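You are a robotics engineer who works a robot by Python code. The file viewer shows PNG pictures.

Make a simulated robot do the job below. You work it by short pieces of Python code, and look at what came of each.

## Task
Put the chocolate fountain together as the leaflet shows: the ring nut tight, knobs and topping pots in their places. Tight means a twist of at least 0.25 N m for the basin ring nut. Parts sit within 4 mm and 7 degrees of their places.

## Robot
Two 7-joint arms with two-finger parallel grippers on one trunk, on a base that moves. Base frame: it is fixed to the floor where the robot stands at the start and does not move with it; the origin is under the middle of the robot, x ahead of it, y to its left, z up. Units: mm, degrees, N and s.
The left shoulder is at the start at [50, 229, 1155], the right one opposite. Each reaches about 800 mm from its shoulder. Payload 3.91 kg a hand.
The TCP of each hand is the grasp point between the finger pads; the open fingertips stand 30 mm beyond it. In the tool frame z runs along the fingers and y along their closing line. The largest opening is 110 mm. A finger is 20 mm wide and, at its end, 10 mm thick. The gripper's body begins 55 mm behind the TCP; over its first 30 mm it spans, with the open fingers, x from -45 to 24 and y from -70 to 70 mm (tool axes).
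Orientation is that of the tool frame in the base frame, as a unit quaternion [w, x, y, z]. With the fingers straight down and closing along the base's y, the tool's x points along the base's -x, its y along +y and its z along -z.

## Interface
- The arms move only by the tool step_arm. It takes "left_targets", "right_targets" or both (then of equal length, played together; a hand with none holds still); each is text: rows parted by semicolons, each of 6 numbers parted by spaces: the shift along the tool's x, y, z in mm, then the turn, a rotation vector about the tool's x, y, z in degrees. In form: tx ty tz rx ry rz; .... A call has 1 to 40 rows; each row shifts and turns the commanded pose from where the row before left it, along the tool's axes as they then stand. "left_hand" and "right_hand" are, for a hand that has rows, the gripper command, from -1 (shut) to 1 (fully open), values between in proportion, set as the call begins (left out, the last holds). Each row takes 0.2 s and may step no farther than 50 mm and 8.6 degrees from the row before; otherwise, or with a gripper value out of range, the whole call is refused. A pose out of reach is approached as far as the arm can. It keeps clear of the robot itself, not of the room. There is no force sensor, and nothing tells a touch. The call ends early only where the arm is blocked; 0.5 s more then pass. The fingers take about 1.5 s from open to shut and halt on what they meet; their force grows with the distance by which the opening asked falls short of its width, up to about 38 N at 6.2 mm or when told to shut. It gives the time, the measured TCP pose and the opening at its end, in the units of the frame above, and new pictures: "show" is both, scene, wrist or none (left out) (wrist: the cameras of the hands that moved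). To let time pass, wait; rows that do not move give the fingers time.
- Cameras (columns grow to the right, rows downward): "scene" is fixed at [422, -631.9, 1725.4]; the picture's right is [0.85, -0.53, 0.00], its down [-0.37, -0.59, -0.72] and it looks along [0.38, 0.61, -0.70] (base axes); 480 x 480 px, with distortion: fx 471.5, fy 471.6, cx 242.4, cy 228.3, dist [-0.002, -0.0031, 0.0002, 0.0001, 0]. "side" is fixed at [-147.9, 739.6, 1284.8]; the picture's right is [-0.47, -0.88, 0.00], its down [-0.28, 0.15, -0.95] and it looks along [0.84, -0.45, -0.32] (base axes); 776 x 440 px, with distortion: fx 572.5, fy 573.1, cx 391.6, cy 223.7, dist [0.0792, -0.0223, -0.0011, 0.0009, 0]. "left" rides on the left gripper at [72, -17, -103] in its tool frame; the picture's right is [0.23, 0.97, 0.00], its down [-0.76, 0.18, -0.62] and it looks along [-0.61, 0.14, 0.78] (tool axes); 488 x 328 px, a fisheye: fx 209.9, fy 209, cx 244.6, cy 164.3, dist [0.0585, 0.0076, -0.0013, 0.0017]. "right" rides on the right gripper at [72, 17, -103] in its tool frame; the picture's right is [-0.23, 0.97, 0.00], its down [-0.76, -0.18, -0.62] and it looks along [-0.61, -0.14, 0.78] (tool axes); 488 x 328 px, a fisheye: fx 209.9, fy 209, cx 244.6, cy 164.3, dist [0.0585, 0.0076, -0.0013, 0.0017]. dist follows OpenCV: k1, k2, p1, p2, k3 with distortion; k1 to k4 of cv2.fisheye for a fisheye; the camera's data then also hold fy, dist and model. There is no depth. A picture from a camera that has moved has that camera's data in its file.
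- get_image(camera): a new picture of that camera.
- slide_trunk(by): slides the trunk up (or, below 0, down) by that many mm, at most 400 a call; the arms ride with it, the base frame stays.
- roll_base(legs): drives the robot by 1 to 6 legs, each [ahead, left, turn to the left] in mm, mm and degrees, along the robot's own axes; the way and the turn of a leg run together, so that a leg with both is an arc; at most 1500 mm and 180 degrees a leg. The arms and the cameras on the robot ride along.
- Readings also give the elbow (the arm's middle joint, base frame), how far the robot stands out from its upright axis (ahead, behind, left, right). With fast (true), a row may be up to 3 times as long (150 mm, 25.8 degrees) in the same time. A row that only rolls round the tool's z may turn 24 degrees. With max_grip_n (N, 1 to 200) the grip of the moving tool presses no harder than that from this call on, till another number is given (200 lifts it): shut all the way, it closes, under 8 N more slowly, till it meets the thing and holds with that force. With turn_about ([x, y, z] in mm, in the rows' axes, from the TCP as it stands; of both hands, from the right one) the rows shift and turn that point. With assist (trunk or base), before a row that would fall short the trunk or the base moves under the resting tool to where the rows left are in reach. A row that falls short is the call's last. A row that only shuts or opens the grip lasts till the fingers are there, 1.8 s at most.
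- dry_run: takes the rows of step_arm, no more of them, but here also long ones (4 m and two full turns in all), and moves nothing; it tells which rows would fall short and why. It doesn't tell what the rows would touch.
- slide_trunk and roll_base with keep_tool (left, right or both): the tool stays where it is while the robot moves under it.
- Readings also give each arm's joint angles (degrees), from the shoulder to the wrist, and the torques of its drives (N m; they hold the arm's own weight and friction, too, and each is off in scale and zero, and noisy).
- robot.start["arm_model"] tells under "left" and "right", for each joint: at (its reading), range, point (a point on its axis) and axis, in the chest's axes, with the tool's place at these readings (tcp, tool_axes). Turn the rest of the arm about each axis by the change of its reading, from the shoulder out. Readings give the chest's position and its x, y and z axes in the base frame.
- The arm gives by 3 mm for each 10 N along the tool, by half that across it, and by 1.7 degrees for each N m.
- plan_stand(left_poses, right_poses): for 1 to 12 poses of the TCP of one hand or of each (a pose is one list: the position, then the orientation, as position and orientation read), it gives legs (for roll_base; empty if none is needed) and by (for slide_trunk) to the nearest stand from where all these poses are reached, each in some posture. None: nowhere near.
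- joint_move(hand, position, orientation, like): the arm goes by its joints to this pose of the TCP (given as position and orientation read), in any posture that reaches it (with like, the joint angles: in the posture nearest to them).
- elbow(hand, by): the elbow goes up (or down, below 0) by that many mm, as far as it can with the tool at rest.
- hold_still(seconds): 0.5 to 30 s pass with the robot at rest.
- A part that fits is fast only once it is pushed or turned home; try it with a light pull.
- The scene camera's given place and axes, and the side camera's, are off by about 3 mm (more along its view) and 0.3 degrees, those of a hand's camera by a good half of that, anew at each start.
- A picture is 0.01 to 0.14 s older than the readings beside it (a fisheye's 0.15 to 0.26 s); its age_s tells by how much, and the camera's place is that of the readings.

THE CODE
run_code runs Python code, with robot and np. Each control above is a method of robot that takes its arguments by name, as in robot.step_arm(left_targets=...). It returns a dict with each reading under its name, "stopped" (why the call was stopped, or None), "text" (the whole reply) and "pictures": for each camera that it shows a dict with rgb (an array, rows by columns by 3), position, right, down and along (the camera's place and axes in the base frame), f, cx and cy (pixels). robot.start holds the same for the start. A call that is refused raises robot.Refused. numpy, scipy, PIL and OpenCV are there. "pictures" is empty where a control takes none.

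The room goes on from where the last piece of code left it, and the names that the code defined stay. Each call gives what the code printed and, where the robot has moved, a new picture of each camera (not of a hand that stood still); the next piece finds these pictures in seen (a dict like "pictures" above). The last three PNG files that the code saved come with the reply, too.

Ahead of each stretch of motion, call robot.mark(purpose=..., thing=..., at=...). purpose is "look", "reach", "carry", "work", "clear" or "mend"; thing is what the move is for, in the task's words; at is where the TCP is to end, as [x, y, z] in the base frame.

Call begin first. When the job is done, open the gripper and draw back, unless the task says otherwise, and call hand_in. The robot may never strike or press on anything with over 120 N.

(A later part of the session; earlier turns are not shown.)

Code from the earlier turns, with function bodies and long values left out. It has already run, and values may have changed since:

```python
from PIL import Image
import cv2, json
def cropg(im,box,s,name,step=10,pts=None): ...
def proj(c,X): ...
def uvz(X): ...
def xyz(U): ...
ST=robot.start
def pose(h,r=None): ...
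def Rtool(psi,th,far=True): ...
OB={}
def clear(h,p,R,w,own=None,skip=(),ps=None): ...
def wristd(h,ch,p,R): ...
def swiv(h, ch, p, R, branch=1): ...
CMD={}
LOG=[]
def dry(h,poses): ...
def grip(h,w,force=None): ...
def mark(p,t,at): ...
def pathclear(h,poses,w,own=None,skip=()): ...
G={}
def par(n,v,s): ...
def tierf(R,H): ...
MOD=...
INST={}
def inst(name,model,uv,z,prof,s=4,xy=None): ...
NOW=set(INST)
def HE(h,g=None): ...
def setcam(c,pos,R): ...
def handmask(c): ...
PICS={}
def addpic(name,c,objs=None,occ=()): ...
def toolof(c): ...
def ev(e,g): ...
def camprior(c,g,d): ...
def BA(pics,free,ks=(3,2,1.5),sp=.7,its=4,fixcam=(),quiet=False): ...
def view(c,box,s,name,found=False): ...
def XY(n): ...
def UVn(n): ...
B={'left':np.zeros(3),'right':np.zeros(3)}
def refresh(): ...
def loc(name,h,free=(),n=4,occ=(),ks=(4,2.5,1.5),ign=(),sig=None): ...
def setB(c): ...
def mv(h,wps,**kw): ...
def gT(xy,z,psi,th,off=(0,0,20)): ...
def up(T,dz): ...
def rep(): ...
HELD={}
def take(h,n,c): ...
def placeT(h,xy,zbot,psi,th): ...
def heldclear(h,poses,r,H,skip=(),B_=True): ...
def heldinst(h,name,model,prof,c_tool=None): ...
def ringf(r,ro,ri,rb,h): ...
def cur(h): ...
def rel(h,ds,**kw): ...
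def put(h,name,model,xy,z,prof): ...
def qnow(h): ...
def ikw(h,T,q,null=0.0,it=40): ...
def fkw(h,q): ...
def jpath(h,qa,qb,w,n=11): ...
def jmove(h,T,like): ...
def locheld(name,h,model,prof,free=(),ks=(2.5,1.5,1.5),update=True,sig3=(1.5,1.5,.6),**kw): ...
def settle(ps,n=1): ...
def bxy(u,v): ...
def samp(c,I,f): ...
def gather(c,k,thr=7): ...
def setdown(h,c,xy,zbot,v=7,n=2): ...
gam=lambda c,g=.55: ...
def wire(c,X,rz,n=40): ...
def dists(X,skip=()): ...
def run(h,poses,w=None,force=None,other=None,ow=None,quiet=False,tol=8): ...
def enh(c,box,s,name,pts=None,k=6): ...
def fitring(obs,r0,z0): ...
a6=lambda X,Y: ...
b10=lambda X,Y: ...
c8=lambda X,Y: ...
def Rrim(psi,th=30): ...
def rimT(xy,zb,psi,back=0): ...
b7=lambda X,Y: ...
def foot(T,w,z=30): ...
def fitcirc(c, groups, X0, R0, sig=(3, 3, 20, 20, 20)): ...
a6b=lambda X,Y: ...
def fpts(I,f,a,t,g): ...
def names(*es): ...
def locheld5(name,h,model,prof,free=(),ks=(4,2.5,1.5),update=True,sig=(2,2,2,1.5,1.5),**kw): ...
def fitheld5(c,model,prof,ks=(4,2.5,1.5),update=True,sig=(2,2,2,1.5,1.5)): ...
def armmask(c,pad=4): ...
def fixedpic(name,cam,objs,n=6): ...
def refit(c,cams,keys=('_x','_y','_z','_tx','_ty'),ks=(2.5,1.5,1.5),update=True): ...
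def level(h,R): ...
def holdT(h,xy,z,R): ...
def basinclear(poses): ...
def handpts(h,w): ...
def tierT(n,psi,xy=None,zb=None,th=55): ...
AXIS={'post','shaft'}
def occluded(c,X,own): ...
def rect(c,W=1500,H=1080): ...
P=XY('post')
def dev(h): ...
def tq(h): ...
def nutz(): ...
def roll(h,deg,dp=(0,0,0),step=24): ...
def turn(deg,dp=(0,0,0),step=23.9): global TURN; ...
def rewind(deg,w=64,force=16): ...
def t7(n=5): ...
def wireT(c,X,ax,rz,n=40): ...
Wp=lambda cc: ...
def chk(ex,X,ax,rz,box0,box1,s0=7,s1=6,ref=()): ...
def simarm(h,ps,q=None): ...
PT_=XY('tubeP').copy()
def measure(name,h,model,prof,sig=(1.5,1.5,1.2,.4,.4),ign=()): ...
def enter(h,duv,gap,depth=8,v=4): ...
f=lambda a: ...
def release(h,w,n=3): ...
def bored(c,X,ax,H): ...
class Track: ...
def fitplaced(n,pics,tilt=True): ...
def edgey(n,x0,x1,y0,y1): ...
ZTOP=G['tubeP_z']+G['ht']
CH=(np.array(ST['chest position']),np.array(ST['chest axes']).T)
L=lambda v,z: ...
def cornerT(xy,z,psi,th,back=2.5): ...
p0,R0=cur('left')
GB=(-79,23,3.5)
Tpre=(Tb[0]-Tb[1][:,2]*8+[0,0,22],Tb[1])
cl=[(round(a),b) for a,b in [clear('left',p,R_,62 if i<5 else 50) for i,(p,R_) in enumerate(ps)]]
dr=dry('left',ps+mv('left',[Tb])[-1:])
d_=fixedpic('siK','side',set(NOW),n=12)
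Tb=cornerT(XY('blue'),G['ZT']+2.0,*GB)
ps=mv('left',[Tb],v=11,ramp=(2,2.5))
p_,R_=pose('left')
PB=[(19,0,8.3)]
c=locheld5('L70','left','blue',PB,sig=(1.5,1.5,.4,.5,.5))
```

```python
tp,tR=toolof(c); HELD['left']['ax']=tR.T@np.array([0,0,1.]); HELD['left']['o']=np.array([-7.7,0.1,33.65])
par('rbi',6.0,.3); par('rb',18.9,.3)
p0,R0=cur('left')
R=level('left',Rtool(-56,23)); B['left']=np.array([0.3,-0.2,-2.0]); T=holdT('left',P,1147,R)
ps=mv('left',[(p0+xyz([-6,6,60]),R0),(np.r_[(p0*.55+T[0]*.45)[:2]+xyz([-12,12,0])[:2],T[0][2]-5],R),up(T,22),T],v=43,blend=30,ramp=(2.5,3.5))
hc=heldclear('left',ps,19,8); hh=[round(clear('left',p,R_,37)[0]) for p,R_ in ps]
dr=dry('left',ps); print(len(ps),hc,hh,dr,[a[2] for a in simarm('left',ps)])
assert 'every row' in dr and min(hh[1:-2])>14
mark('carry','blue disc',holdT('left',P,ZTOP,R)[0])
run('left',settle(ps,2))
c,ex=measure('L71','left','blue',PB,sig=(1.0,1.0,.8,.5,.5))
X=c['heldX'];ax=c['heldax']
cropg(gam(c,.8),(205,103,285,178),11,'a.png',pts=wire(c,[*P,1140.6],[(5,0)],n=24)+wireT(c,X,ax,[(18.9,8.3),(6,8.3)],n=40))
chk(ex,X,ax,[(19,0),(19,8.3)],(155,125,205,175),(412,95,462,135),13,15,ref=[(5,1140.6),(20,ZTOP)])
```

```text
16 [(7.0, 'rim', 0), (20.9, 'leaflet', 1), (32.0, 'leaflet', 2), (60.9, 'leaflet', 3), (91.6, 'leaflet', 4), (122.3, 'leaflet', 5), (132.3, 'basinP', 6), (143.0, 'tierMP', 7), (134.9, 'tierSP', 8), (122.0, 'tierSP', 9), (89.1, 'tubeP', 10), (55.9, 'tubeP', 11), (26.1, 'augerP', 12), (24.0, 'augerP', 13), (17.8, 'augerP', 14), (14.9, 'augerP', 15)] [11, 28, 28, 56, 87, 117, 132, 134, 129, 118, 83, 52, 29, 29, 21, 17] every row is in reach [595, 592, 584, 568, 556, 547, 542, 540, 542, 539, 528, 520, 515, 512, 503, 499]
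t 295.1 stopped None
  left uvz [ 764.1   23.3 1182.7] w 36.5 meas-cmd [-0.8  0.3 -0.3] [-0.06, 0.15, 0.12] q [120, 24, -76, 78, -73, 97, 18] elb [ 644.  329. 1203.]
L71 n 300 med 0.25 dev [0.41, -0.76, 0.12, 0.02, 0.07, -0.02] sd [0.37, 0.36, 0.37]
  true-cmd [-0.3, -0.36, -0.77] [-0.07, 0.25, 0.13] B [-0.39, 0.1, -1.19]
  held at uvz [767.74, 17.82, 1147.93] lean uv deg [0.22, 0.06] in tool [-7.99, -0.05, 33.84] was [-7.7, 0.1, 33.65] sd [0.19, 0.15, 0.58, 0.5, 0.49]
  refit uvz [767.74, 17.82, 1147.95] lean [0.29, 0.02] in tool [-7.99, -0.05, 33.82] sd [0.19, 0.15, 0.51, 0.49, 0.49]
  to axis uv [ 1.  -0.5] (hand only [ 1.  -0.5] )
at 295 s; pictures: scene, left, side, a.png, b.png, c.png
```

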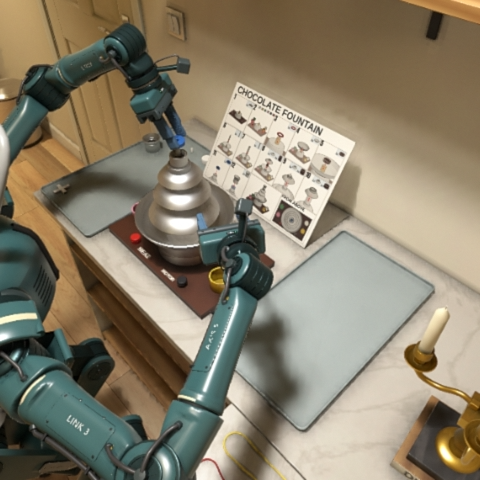

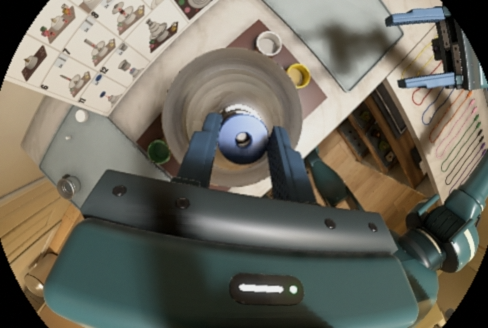

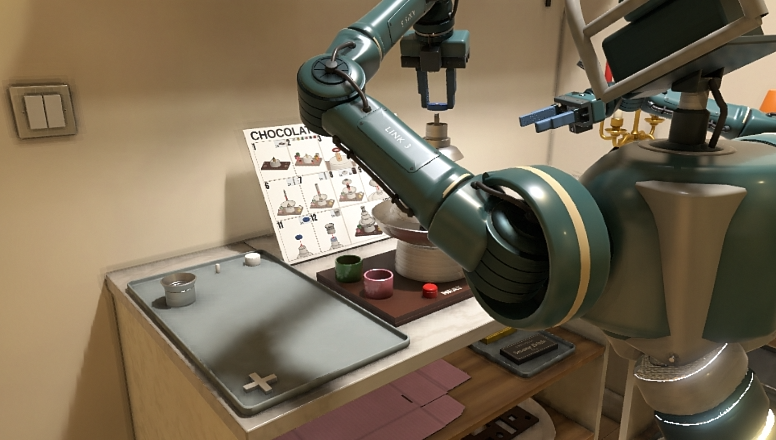

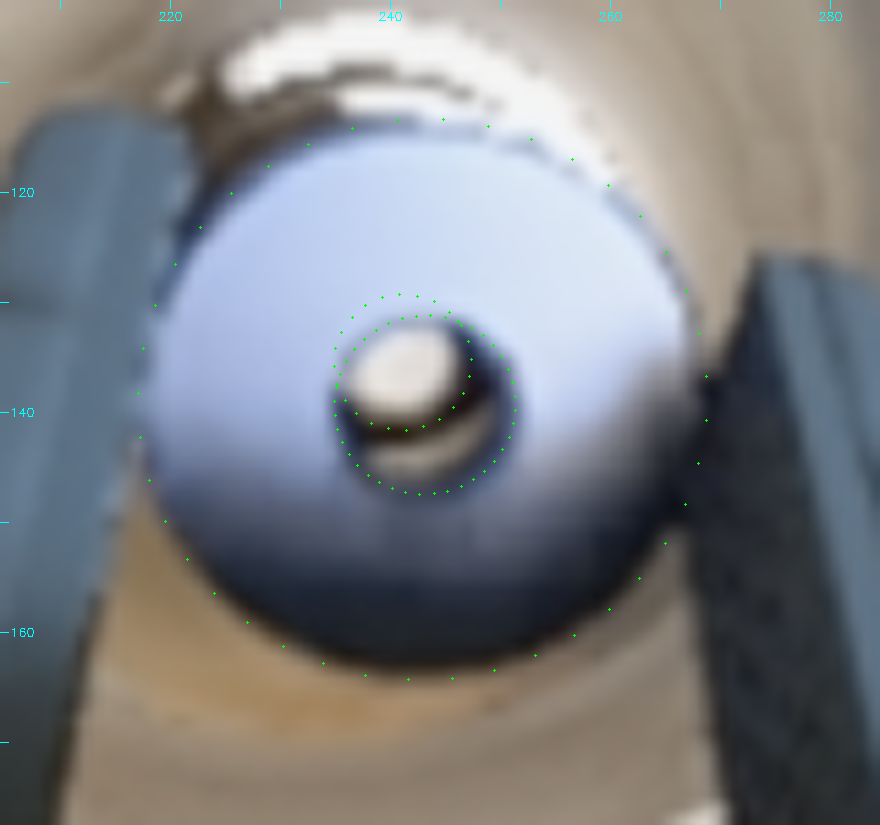

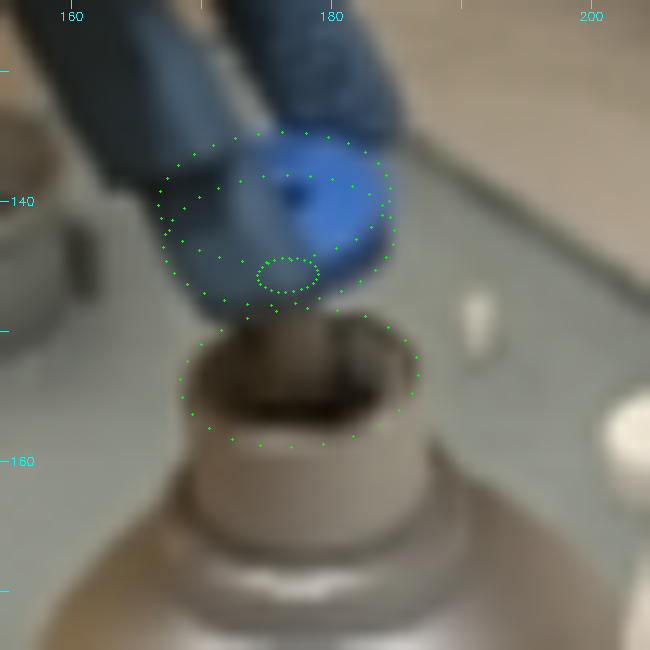

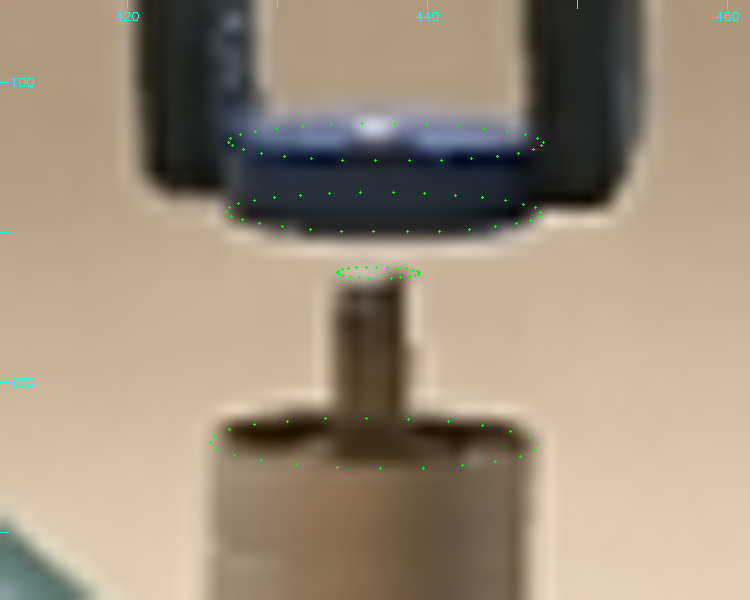

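```python
tk=Track('left',X)
dz=tk.step(-4.5,gain=.8,v=2.5)
dz=tk.step(-8.5,gain=.7,v=3.5)
assert dz<0.8
dz=tk.step(-(tk.pos()[2]-ZTOP)-7.0,gain=.3,v=6,ramp=(1,1.5),st=2,lat_first=False)
c,ex=measure('L72','left','blue',PB,sig=(1.0,1.0,1,.5,.5),ign=['augerP'])
X=c['heldX'];ax=c['heldax']
cr=loc('R55','right',n=8,ign=['tubeP'])
cropg(gam(cr,.8),(170,5,245,70),12,'a.png',pts=wireT(cr,X,ax,[(18.9,0),(18.9,8.3)],n=40))
cropg(ex[1]['rgb'],(412,100,462,145),15,'c.png',pts=wireT(ex[1],X,ax,[(18.9,0),(18.9,8.3)],n=30))
```

```text
295.9 z 1143.1 err [-0.5 -0.2] dev [-0.   0.5 -0.6] [11.6  0.3  4.7 -2.1]
297.1 z 1133.4 err [0.4 1.3] dev [-0.6 -0.9 -1.8] [12.  -0.3  4.8 -2. ]
298.6 z 1122.2 err [1.1 0.7] dev [-1.4 -0.6  7.4] [ 5.  -1.6 -0.1  0.9]
L72 n 302 med 0.22 dev [-0.23, 0.76, 0.09, 0.04, 0.05, -0.04] sd [0.3, 0.34, 0.32]
  true-cmd [-1.02, 0.05, 7.7] [-0.64, -0.55, 0.12] B [-0.72, -0.72, 4.19]
  held at uvz [767.88, 17.9, 1123.19] lean uv deg [-0.5, 0.78] in tool [-8.14, 0.05, 33.69] was [-7.99, -0.05, 33.84] sd [0.23, 0.19, 0.66, 0.5, 0.5]
  refit uvz [767.98, 17.87, 1123.53] lean [-0.5, 0.82] in tool [-7.94, -0.01, 33.41] sd [0.23, 0.18, 0.57, 0.49, 0.49]
  to axis uv [ 0.7 -0.6] (hand only [ 0.8 -0.6] )
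R55 n 246 med 0.19 dev [0.17, -1.42, -1.06, -0.16, -0.04, -0.02] sd [0.52, 0.47, 0.43]
  true-cmd [-0.26, -1.62, -0.36] [-0.47, -0.25, -0.15] B [0.3, -0.2, -1.0]
at 299 s; pictures: scene, left, side, a.png, c.png
```

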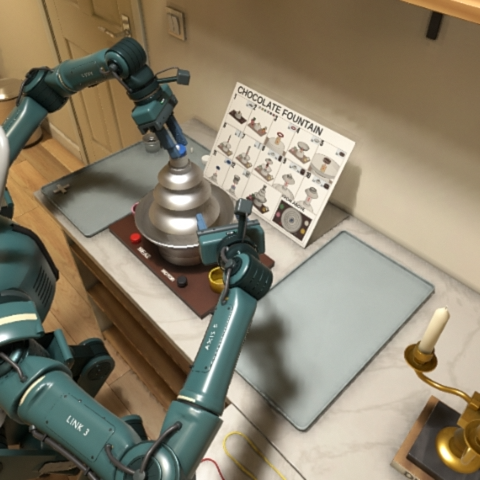

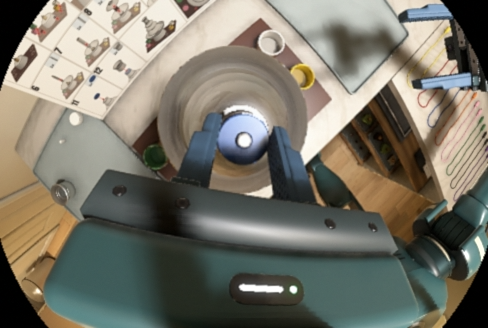

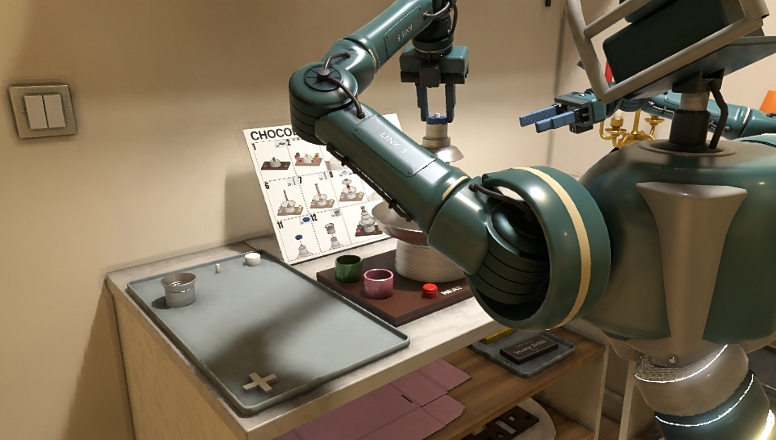

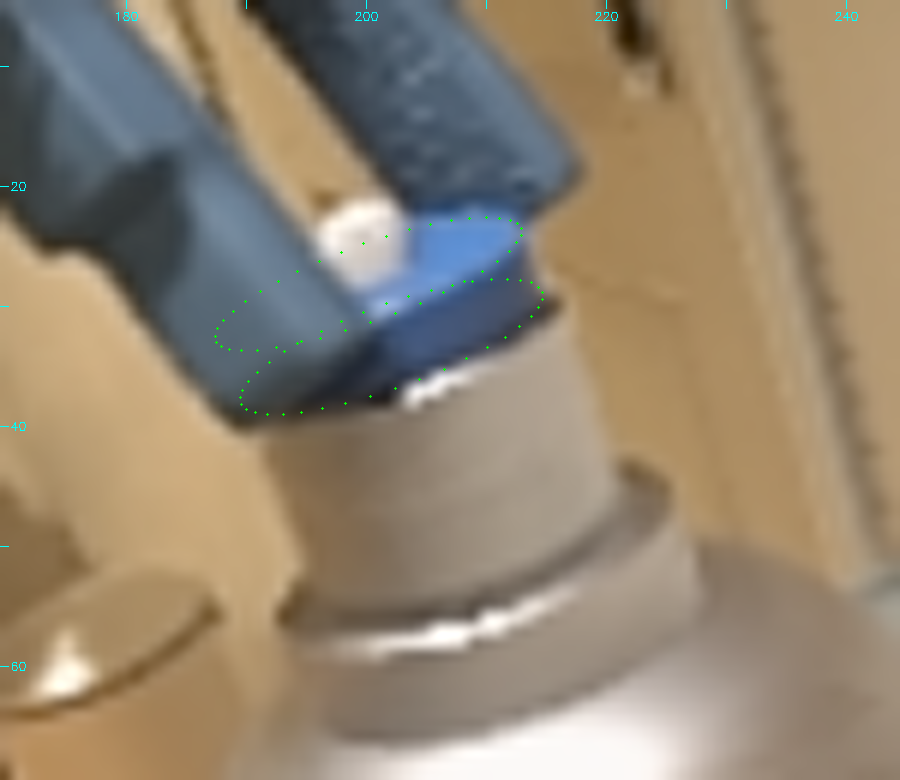

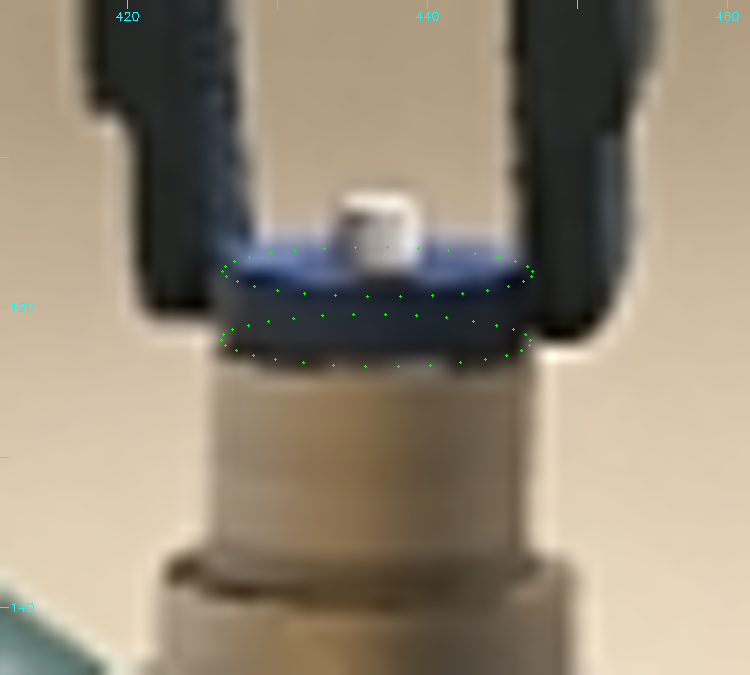

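```python
for h,cmd,r in LOG:
    p=np.array(r[h+'_position']); u=uvz(p)
    if h=='right' and 640<u[0]<700 and u[2]<900 and -120<u[1]<140:
        print(r['time_s'],u,'dev',uvz(p-cmd[0]),'w',r[h+'_grip_width'],r[h+'_joint torques'][:4])
print({k:round(float(v),2) for k,v in G.items() if k.startswith(('blackP','redP','hk','rk','zpin','ZB'))}, INST['redP'],INST['blackP'],MOD['knob'])
def edgex(n,y0,y1,x0,x1,sgn):
    g=PICS[n]['f32'].mean(2)[y0:y1,x0:x1].mean(0); gg=sgn*np.diff(g); i=np.argmax(gg); w=np.clip(gg[max(i-1,0):i+2],0,None); return x0+.5+(w*np.arange(max(i-1,0),i+2)).sum()/w.sum()
for n in ['siE','siF','siG','siH','siI','siJ','siK']: print(n,round(edgex(n,127,133,420,430,-1),2),round(edgex(n,127,133,442,452,1),2))
for n in ['scE','scF','scG','scH','scI','scJ','scK']: print(n,PICS[n]['f32'].mean(2)[157:160,165:174].mean(0).round().astype(int).tolist())
```

```text
57.2 [665.  -79.4 889.9] dev [0.5 0.2 0.4] w 24.4 [12.34, -0.53, 5.89, -1.59]
58.3 [664.7 -79.3 878.2] dev [ 1.2  0.7 -0.8] w 24.4 [12.86, -0.02, 5.73, -1.34]
59.4 [664.7 -79.9 874.5] dev [1.2 0.1 7.5] w 24.4 [7.95, -0.96, 1.85, -0.87]
60.5 [662.9 -78.8 874.7] dev [-0.6  1.2 -0.8] w 24.4 [13.05, 0.44, 6.28, -1.86]
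61.3 [665.2 -80.2 874. ] dev [ 1.7 -0.2 -1.5] w 34.7 [13.26, -0.37, 5.91, -1.37]
70.7 [668.6 111.6 886.6] dev [ 0.4 -0.1 -1.5] w 25.0 [12.79, 3.06, 5.97, -1.8]
71.8 [668.2 112.6 877.7] dev [ 1.4  1.3 -0.4] w 25.0 [12.84, 2.09, 6.0, -2.21]
72.9 [667.7 111.7 873.8] dev [0.9 0.4 8.2] w 25.0 [7.92, 0.29, 1.42, -0.11]
73.8 [667.6 111.7 873.8] dev [ 0.8  0.4 13.2] w 25.0 [4.07, -1.74, -1.53, 0.35]
74.6 [667.7 111.8 873.9] dev [0.8 0.5 1. ] w 25.0 [11.84, 1.43, 4.72, -2.04]
75.2 [667.6 111.6 873.7] dev [0.8 0.3 0.8] w 33.3 [12.68, 2.24, 6.08, -2.28]
{'ZB': 837.62, 'rk': 12.7, 'hk': 15.81, 'zpin': 848.56, 'rkt': 10.74, 'hkt': 17.8, 'blackP_x': 674.71, 'blackP_y': 53.12, 'redP_x': 637.19, 'redP_y': 246.29} {'m': 'knob', 'x': 'redP_x', 'y': 'redP_y', 'z': 'ZB+1.5', 'prof': [(13, 0, 16)]} {'m': 'knob', 'x': 'blackP_x', 'y': 'blackP_y', 'z': 'ZB+1.3', 'prof': [(13, 0, 16)]} [('far', 'rk', 'hk'), ('near', 'rk', '0'), ('sil', 'rk', '2', 'hk-2'), ('in', 'rkt', 'hkt')]
siE 425.52 446.86
siF 425.52 446.86
siG 425.53 446.87
siH 425.53 446.87
siI 425.53 446.91
siJ 425.44 446.83
siK 425.52 446.88
scE [130, 130, 131, 133, 117, 96, 97, 101, 113]
scF [104, 108, 110, 112, 103, 100, 102, 104, 115]
scG [102, 106, 108, 109, 102, 101, 102, 105, 116]
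scH [135, 136, 137, 137, 119, 99, 100, 104, 115]
scI [136, 136, 137, 137, 122, 102, 99, 102, 114]
scJ [137, 137, 139, 138, 120, 104, 102, 107, 116]
scK [132, 133, 134, 134, 110, 93, 100, 107, 116]
at 299 s; pictures: none, as the robot has not moved
```

```python
mark('work','blue disc',holdT('left',P,ZTOP,R)[0])
zb=pose('left')[0][2]; e=tk.err()
ps=[CMD['left']]+rel('left',[e*.6+[0,0,-8]],v=2.5,ramp=(.8,.8))
r=run('left',settle(ps,2),w=0,force=200,tol=25); print(dev('left'),tq('left'),pose('left')[0][2]-zb,uvz(tk.err()))
c,ex=measure('L73','left','blue',PB,sig=(1.0,1.0,2,.5,.5),ign=['augerP'])
X=c['heldX'];ax=c['heldax']
cr=loc('R56','right',n=8,ign=['tubeP'])
cropg(gam(cr,.8),(170,5,245,70),12,'a.png')
cropg(ex[1]['rgb'],(412,100,462,145),15,'c.png')
```

```text
t 300.1 stopped None
  left uvz [ 763.6   22.5 1156.8] w 36.0 meas-cmd [-2.2 -1.1 15.2] [-1.28, -1.27, 0.07] q [118, 27, -78, 85, -74, 92, 19] elb [ 646.  347. 1190.]
(array([-2.4, -0.7, 15.2]), array([ 0. ,  1.8, -0.1])) [-1.  -2.2 -4.3  2.9  1.6  2.8  0.1] -0.20000000000004547 [1.4 0.3 0. ]
L73 n 306 med 0.25 dev [-0.24, 0.44, 0.07, -0.03, 0.02, -0.01] sd [0.29, 0.35, 0.34]
  true-cmd [-1.96, 0.09, 15.05] [-1.27, -1.33, 0.09] B [-1.4, -0.89, 9.65]
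  held at uvz [767.78, 18.11, 1122.41] lean uv deg [-1.2, 1.57] in tool [-8.4, 0.23, 33.84] was [-8.14, 0.05, 33.69] sd [0.23, 0.21, 0.85, 0.5, 0.5]
  refit uvz [767.8, 18.07, 1122.63] lean [-1.21, 1.58] in tool [-8.26, 0.23, 33.66] sd [0.23, 0.22, 0.74, 0.49, 0.49]
  to axis uv [ 0.9 -0.7] (hand only [ 0.9 -0.8] )
R56 n 238 med 0.21 dev [0.23, -1.78, -0.84, -0.17, -0.04, -0.03] sd [0.53, 0.47, 0.43]
  true-cmd [-0.96, -1.67, -0.47] [-0.43, -0.29, -0.16] B [0.3, -0.2, -1.0]
at 300 s; pictures: scene, side, a.png, c.png
```

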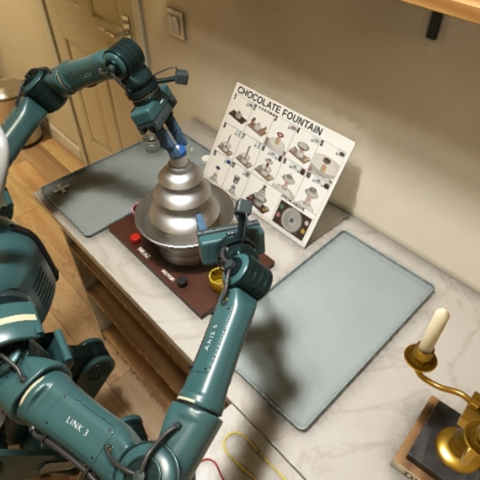

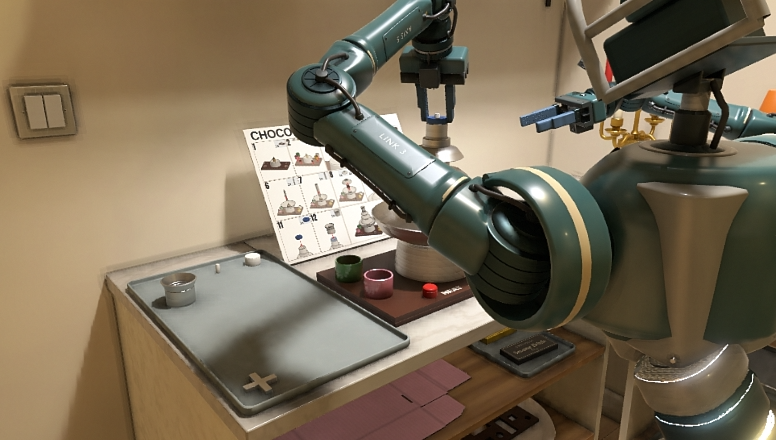

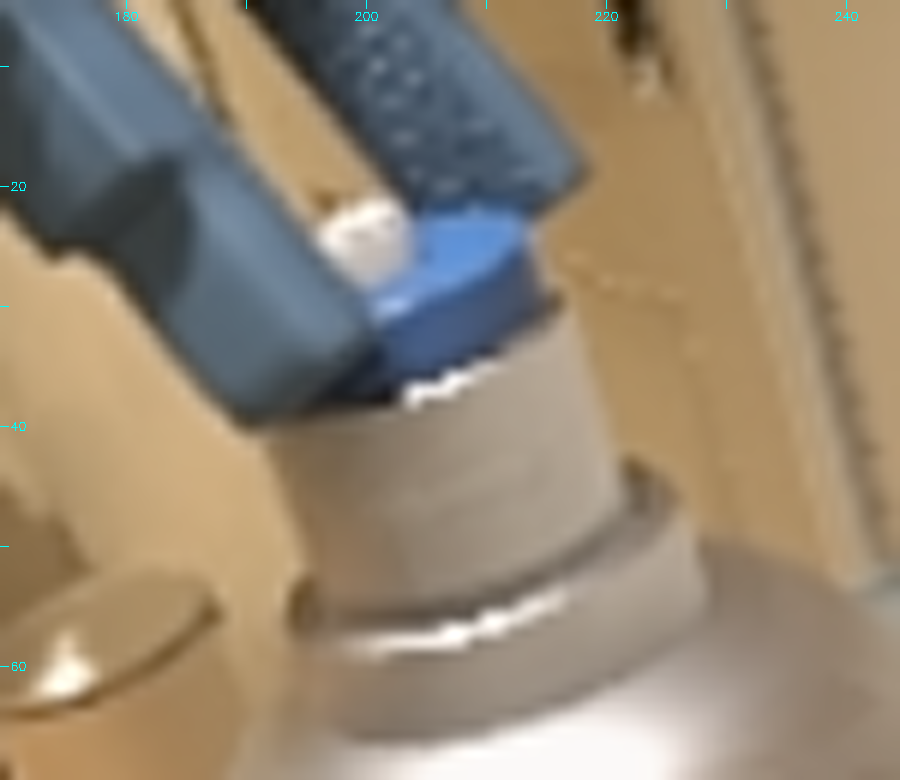

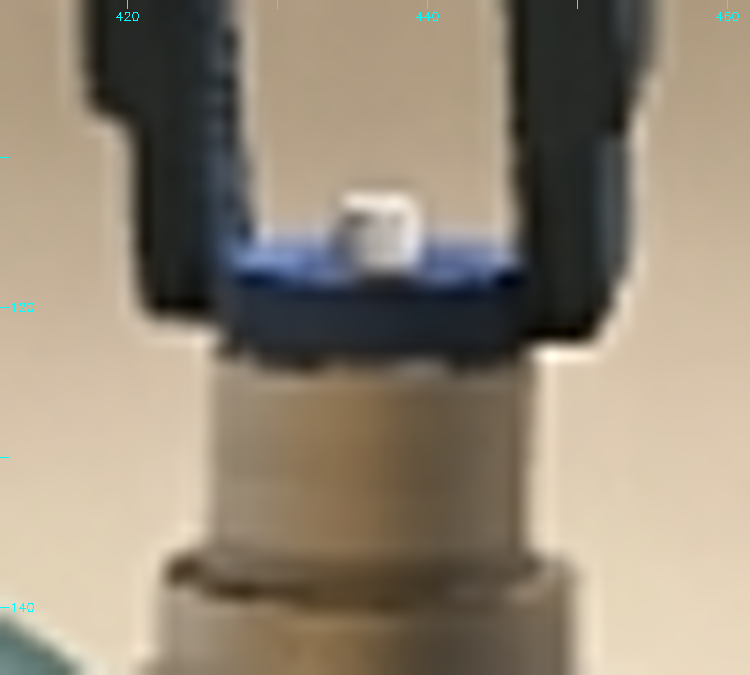

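```python
sN=fixedpic('siL','side',set(NOW),n=16)
ims=[cv2.resize(np.ascontiguousarray(PICS[n]['rgb'][108:146,418:454]),None,fx=11,fy=11,interpolation=cv2.INTER_CUBIC) for n in ['siI','siK','siL']]
A_=np.concatenate(ims,1).copy()
for y in (122,124,126): cv2.line(A_,(0,int((y-108+.5)*11)),(A_.shape[1],int((y-108+.5)*11)),(0,255,0),1)
Image.fromarray(A_).save('a.png')
ims=[]
for n in ['R50','R54','R56']:
    cc=PICS[n]; u0,v0=proj(cc,np.array([[*PT_,1120.]]))[0]; M=np.array([[10,0,190-10*u0],[0,10,170-10*v0]])
    im=cv2.warpAffine(cc['rgb'],M,(400,460),flags=cv2.INTER_CUBIC).copy()
    for pp in wire(cc,[*PT_,1120.1],[(20,0)],n=40):
        for u,v in pp: cv2.circle(im,(int(round(10*(u-u0)+190)),int(round(10*(v-v0)+170))),1,(0,255,0),-1)
    ims.append(im)
Image.fromarray(np.concatenate(ims,1)).save('b.png')
for n in ['siI','siK','siL']: print(n,PICS[n]['f32'].mean(2)[119:129,429:433].mean(1).round().astype(int).tolist(),PICS[n]['f32'].mean(2)[119:129,436:440].mean(1).round().astype(int).tolist())
```

```text
siI [180, 182, 211, 68, 72, 135, 124, 124, 124, 125] [206, 196, 176, 134, 141, 254, 153, 103, 110, 110]
siK [182, 183, 184, 218, 81, 84, 131, 120, 118, 118] [214, 204, 192, 185, 139, 185, 251, 113, 103, 108]
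siL [46, 49, 49, 48, 42, 69, 134, 127, 125, 124] [33, 38, 40, 39, 40, 84, 104, 95, 95, 95]
at 300 s; pictures: a.png, b.png
```

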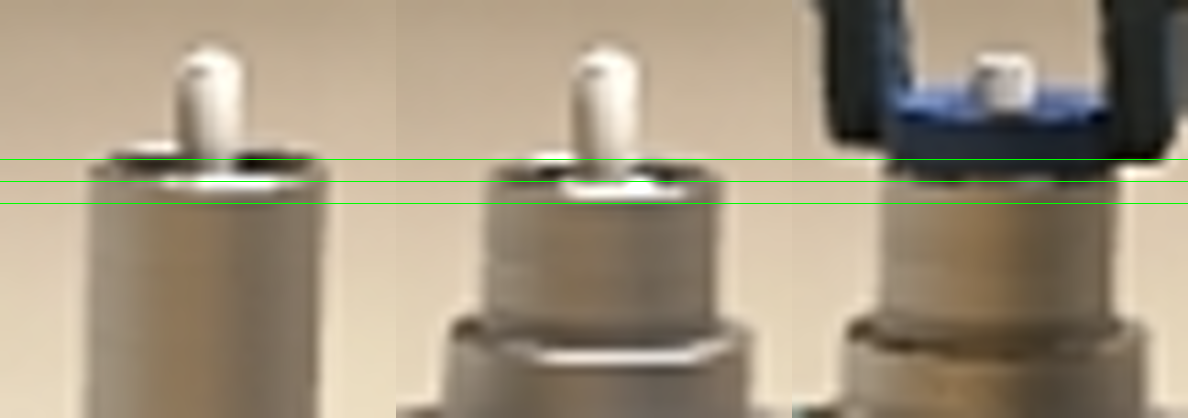

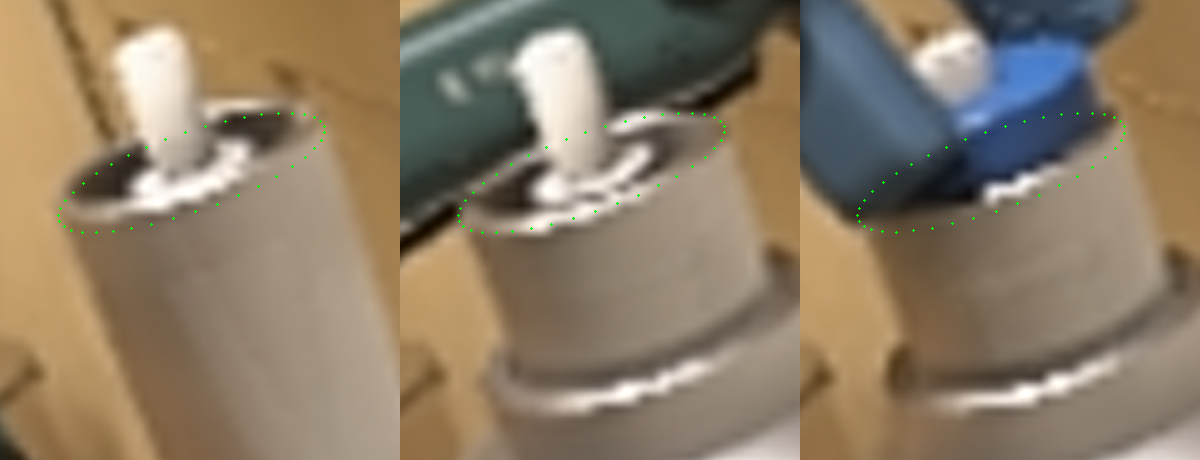

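```python
zb=pose('left')[0][2]; d=dev('left')[0]
ps=rel('left',[xyz([d[0]*.5,d[1]*.5,d[2]+1.2+3.2])],v=6.5,ramp=(.8,1.2))
r=run('left',settle(ps,2),tol=25); print(dev('left'),tq('left'),pose('left')[0][2]-zb)
sN=fixedpic('siM','side',set(NOW),n=16); cr=loc('R57','right',n=8,ign=['tubeP'])
ims=[cv2.resize(np.ascontiguousarray(PICS[n]['rgb'][104:146,418:454]),None,fx=11,fy=11,interpolation=cv2.INTER_CUBIC) for n in ['siK','siL','siM']]
Image.fromarray(np.concatenate(ims,1)).save('a.png')
cropg(gam(cr,.8),(170,5,245,70),12,'b.png')
```

```text
t 301.4 stopped None
  left uvz [ 765.8   22.1 1158.9] w 36.0 meas-cmd [ 1.1 -0.6 -2.3] [0.02, 0.35, 0.1] q [119, 26, -78, 82, -73, 94, 19] elb [ 646.  336. 1195.]
(array([ 1. , -0.8, -2.3]), array([-0.2, -0.3, -0.2])) [12.5  0.2  5.  -1.8 -0.1 -0.4 -0. ] 2.1000000000001364
R57 n 241 med 0.26 dev [0.36, -1.76, -0.97, -0.19, -0.04, -0.04] sd [0.53, 0.47, 0.43]
  true-cmd [0.77, -0.95, -0.5] [-0.43, -0.15, -0.1] B [0.3, -0.2, -1.0]
at 301 s; pictures: scene, side, a.png, b.png
```

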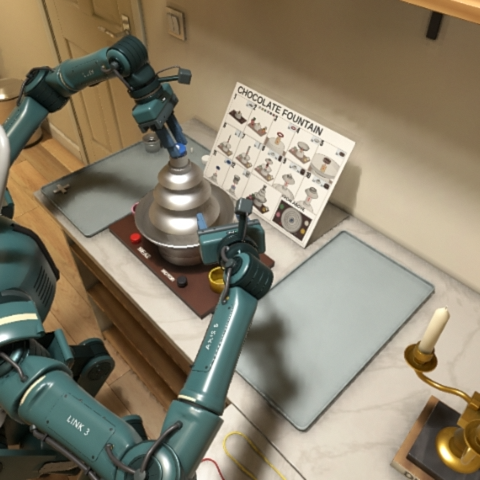

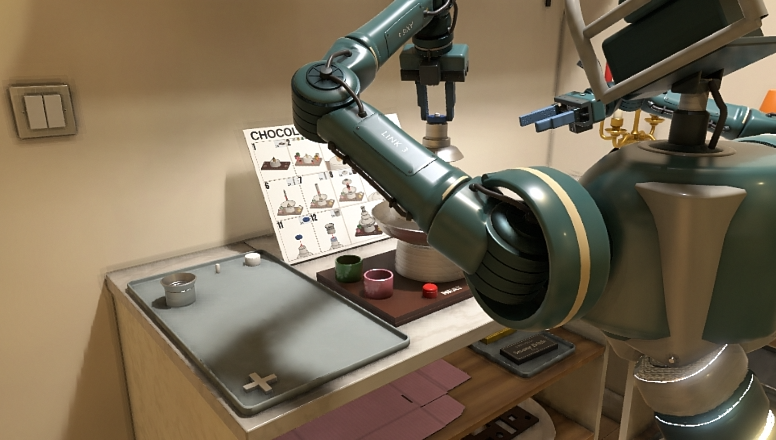

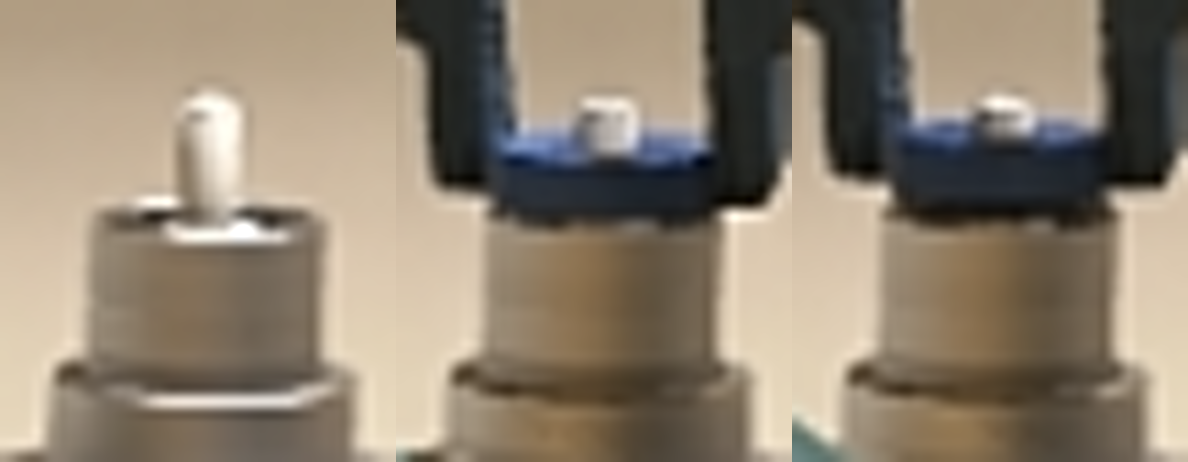

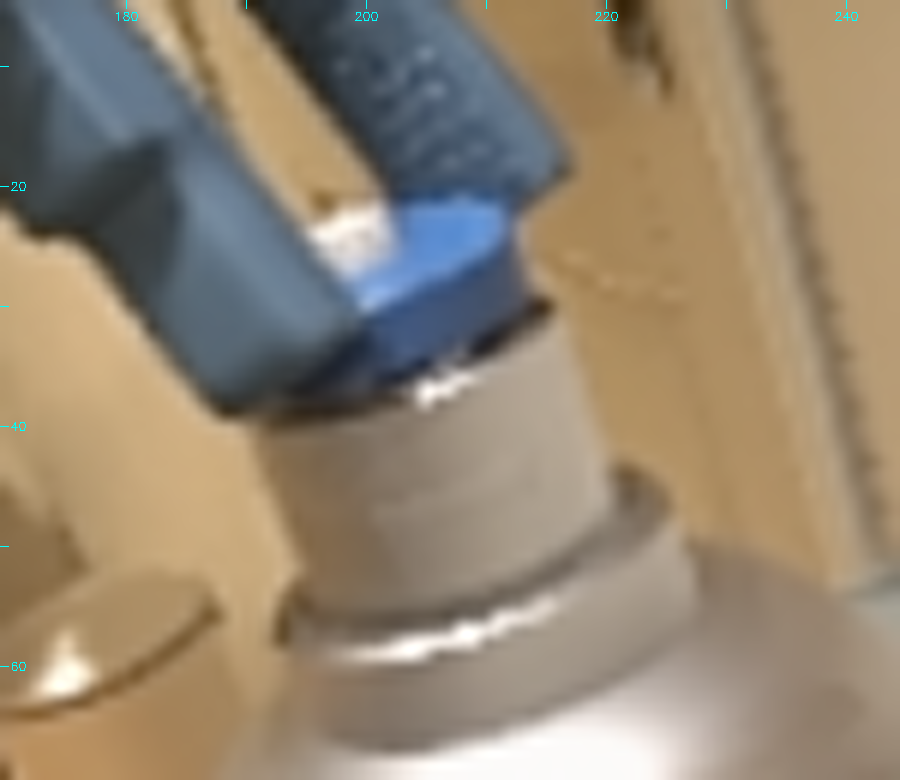

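```python
mark('carry','blue disc',holdT('left',P,ZTOP,R)[0])
ps=rel('left',[xyz([-.3,.3,-4.6])],v=3,ramp=(.8,1.2))
r=run('left',settle(ps,1),tol=25); print(dev('left'),tq('left'),pose('left')[0][2]-zb)
d_=fixedpic('siN','side',set(NOW),n=16)
C=XY('crown')
cropg(d_['rgb'],(152,264,206,314),16,'a.png',pts=wire(d_,[*C,G['ZT']],[(24.1,0),(24.1,28),(28.3,43.7)],n=24))
cc=PICS['L54']; cropg(gam(cc,.8),(5,95,110,195),9,'b.png')
cc=PICS['R45']; cropg(cc['rgb'],(270,15,400,100),9,'c.png')
```

```text
t 302.3 stopped None
  left uvz [ 763.5   23.4 1157.1] w 36.0 meas-cmd [-1.1  0.   0.5] [-0.26, -0.04, 0.07] q [118, 26, -78, 83, -73, 94, 19] elb [ 647.  343. 1193.]
(array([-1. ,  0.2,  0.5]), array([-0.1,  0.2, -0.1])) [10.5 -0.1  4.  -1.4  0.1 -0.1  0. ] 0.2999999999999545
at 302 s; pictures: scene, side, a.png, b.png, c.png
```

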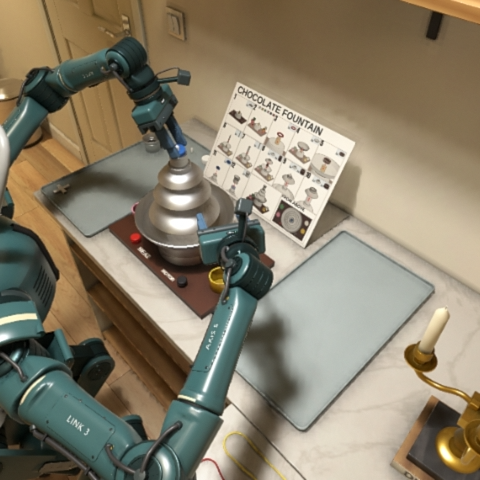

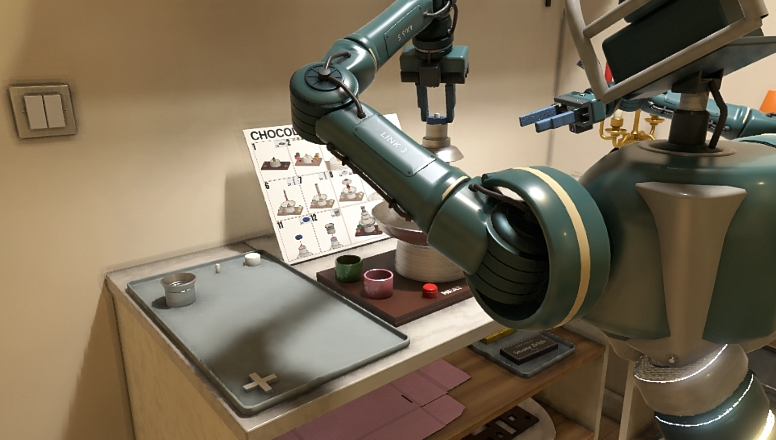

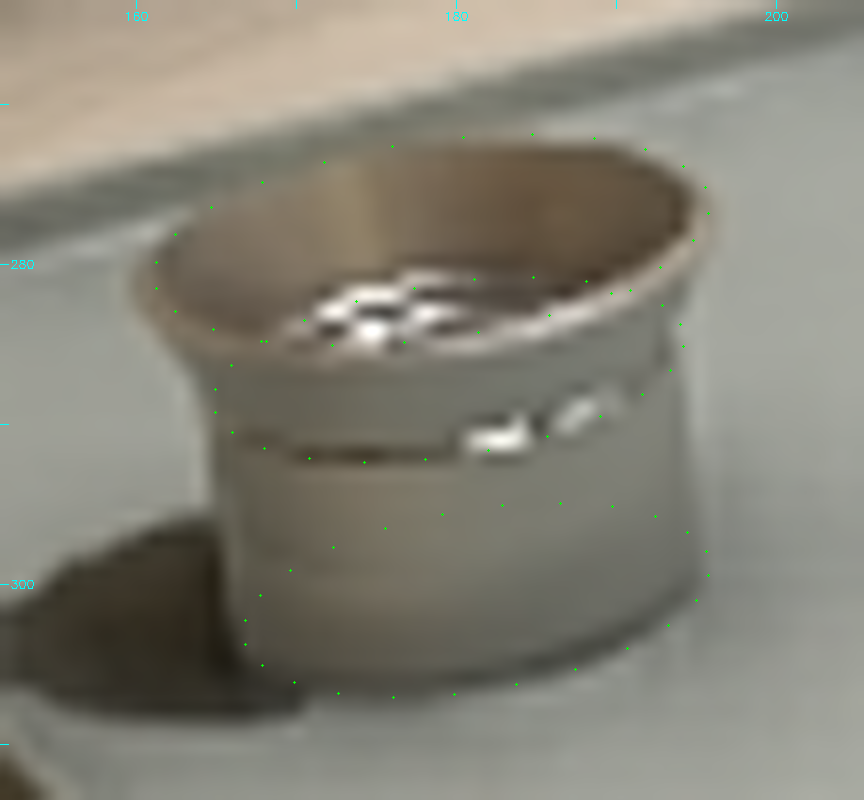

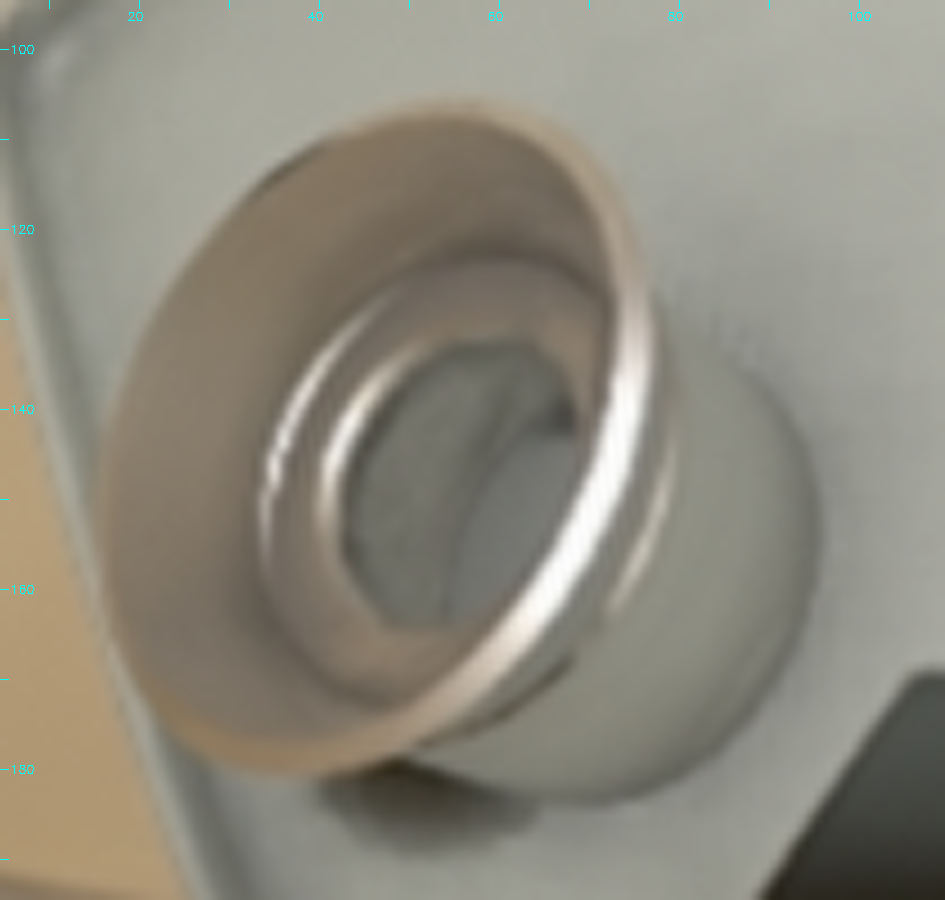

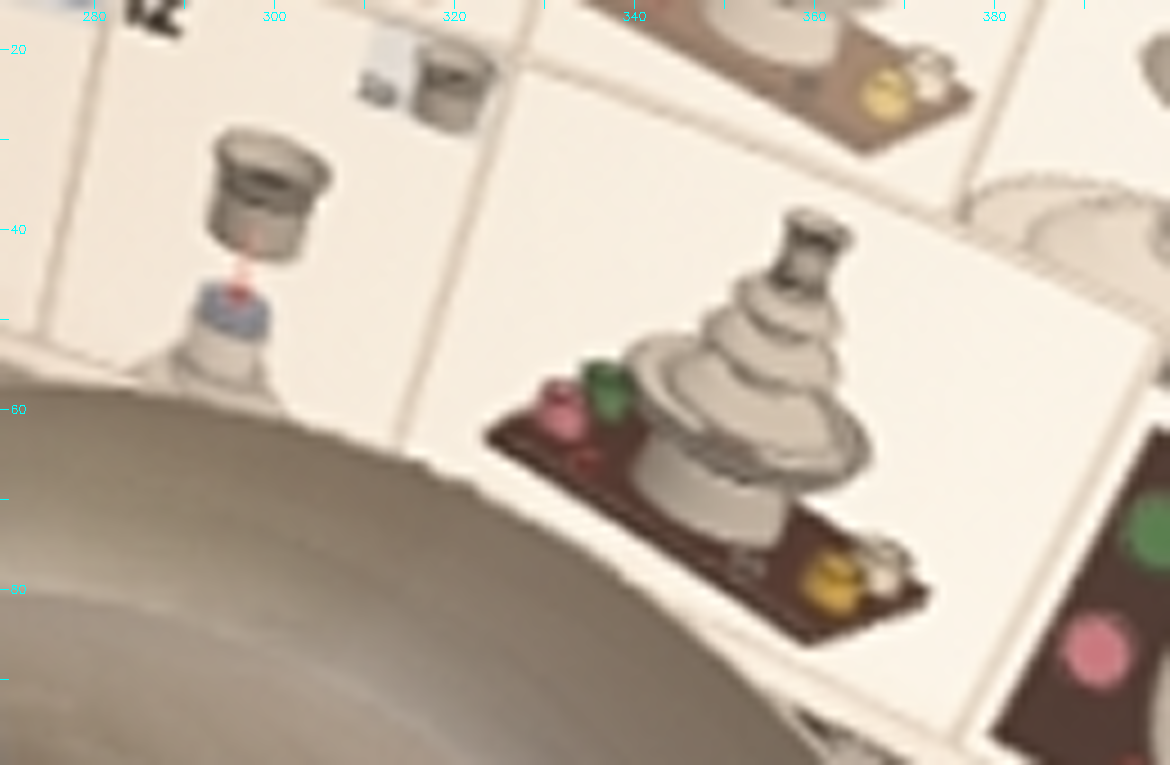

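```python
par('blueP_z',1121.3,1); MOD['blue']=[('far','rb','hb'),('near','rb','0'),('near','rb','hb')]; put('left','blueP','blue',PT_,'blueP_z',PB); AXIS.add('blueP')
INST['tubeP']['m']='tubetop'; MOD['tubetop']=[('sil','rt','ht-20','ht-4')]; MOD['augertip']=[('far','rat','hau-1')]
par('Rcr',28.8,.6); par('rcr',24.3,.4); par('hcr',43.5,.8); par('Rcri',27,.8); par('rch',14,1); par('zcl',27,1.5)
MOD['crown']=[('far','Rcr','hcr-0.5'),('near','rcr','0'),('sil','rcr','3','25'),('near','Rcr','hcr-0.5')]
pics=['L54','L53','siN','siK','L48','L47']
sd=BA(pics,['crown_x','crown_y','Rcr','rcr','hcr'],ks=(2,1.5),fixcam=pics,quiet=True); refresh()
print({k:(round(G[k],2),round(v,2)) for k,v in sd.items()},UVn('crown'))
OB['crown']=(XY('crown'),[(24.3,823,851),(25.6,851,857),(27.2,857,862),(29,862,866.5)])
CH=(np.array(ST['chest position']),np.array(ST['chest axes']).T)
for th in (55,60):
  for psi in (-5,-20,-35,-50):
    T=gT(XY('crown'),G['ZT']+13,psi,th,(0,0,26.5)); s=swiv('left',CH,*T)
    fin=handpts('left',48)[0]@T[1].T+T[0]; fin=fin[fin[:,2]>851.5]
    print(th,psi,f(clear('left',*T,70,own='crown')),'tray %.1f'%((handpts('left',60)[0]@T[1].T+T[0])[:,2].min()-G['ZT']),'flare %.1f'%dists(fin)['crown'].min(),round(wristd('left',CH,*T)),None if s is None else (round(s[0]),s[1].astype(int).tolist(),s[2].astype(int).tolist()))
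```

```text
{'crown_x': (np.float64(853.94), np.float64(0.13)), 'crown_y': (np.float64(629.91), np.float64(0.13)), 'Rcr': (np.float64(29.11), np.float64(0.07)), 'rcr': (np.float64(23.86), np.float64(0.17)), 'hcr': (np.float64(43.42), np.float64(0.2))} [960.8 450.4]
55 -5 (0.6, 'fin-rim') tray 2.8 flare -0.9 460 (39, [61, 79, -73, 90, -125, 28, 37], [504, 556, 1021])
55 -20 (-0.3, 'fin-rim') tray 2.8 flare -0.9 489 (63, [36, 76, -40, 81, -88, 31, -16], [498, 553, 990])
55 -35 (1.7, 'fin-rim') tray 2.8 flare -0.9 528 (66, [37, 70, -34, 68, -68, 46, -50], [515, 540, 971])
55 -50 (4.2, 'fin-rim') tray 2.8 flare -0.9 572 (47, [49, 62, -35, 49, -64, 67, -72], [556, 512, 964])
60 -5 (0.4, 'fin-rim') tray 2.6 flare -0.5 455 (32, [16, 68, -16, 91, -132, 34, 25], [484, 545, 943])
60 -20 (-0.2, 'fin-rim') tray 2.6 flare -0.5 486 (62, [15, 62, -5, 82, -100, 39, -21], [486, 531, 917])
60 -35 (0.2, 'fin-rim') tray 2.6 flare -0.5 527 (66, [32, 70, -29, 68, -61, 43, -57], [508, 541, 963])
60 -50 (2.4, 'fin-rim') tray 2.6 flare -0.5 574 (46, [46, 61, -31, 48, -60, 66, -76], [551, 511, 955])
at 302 s; pictures: none, as the robot has not moved
```

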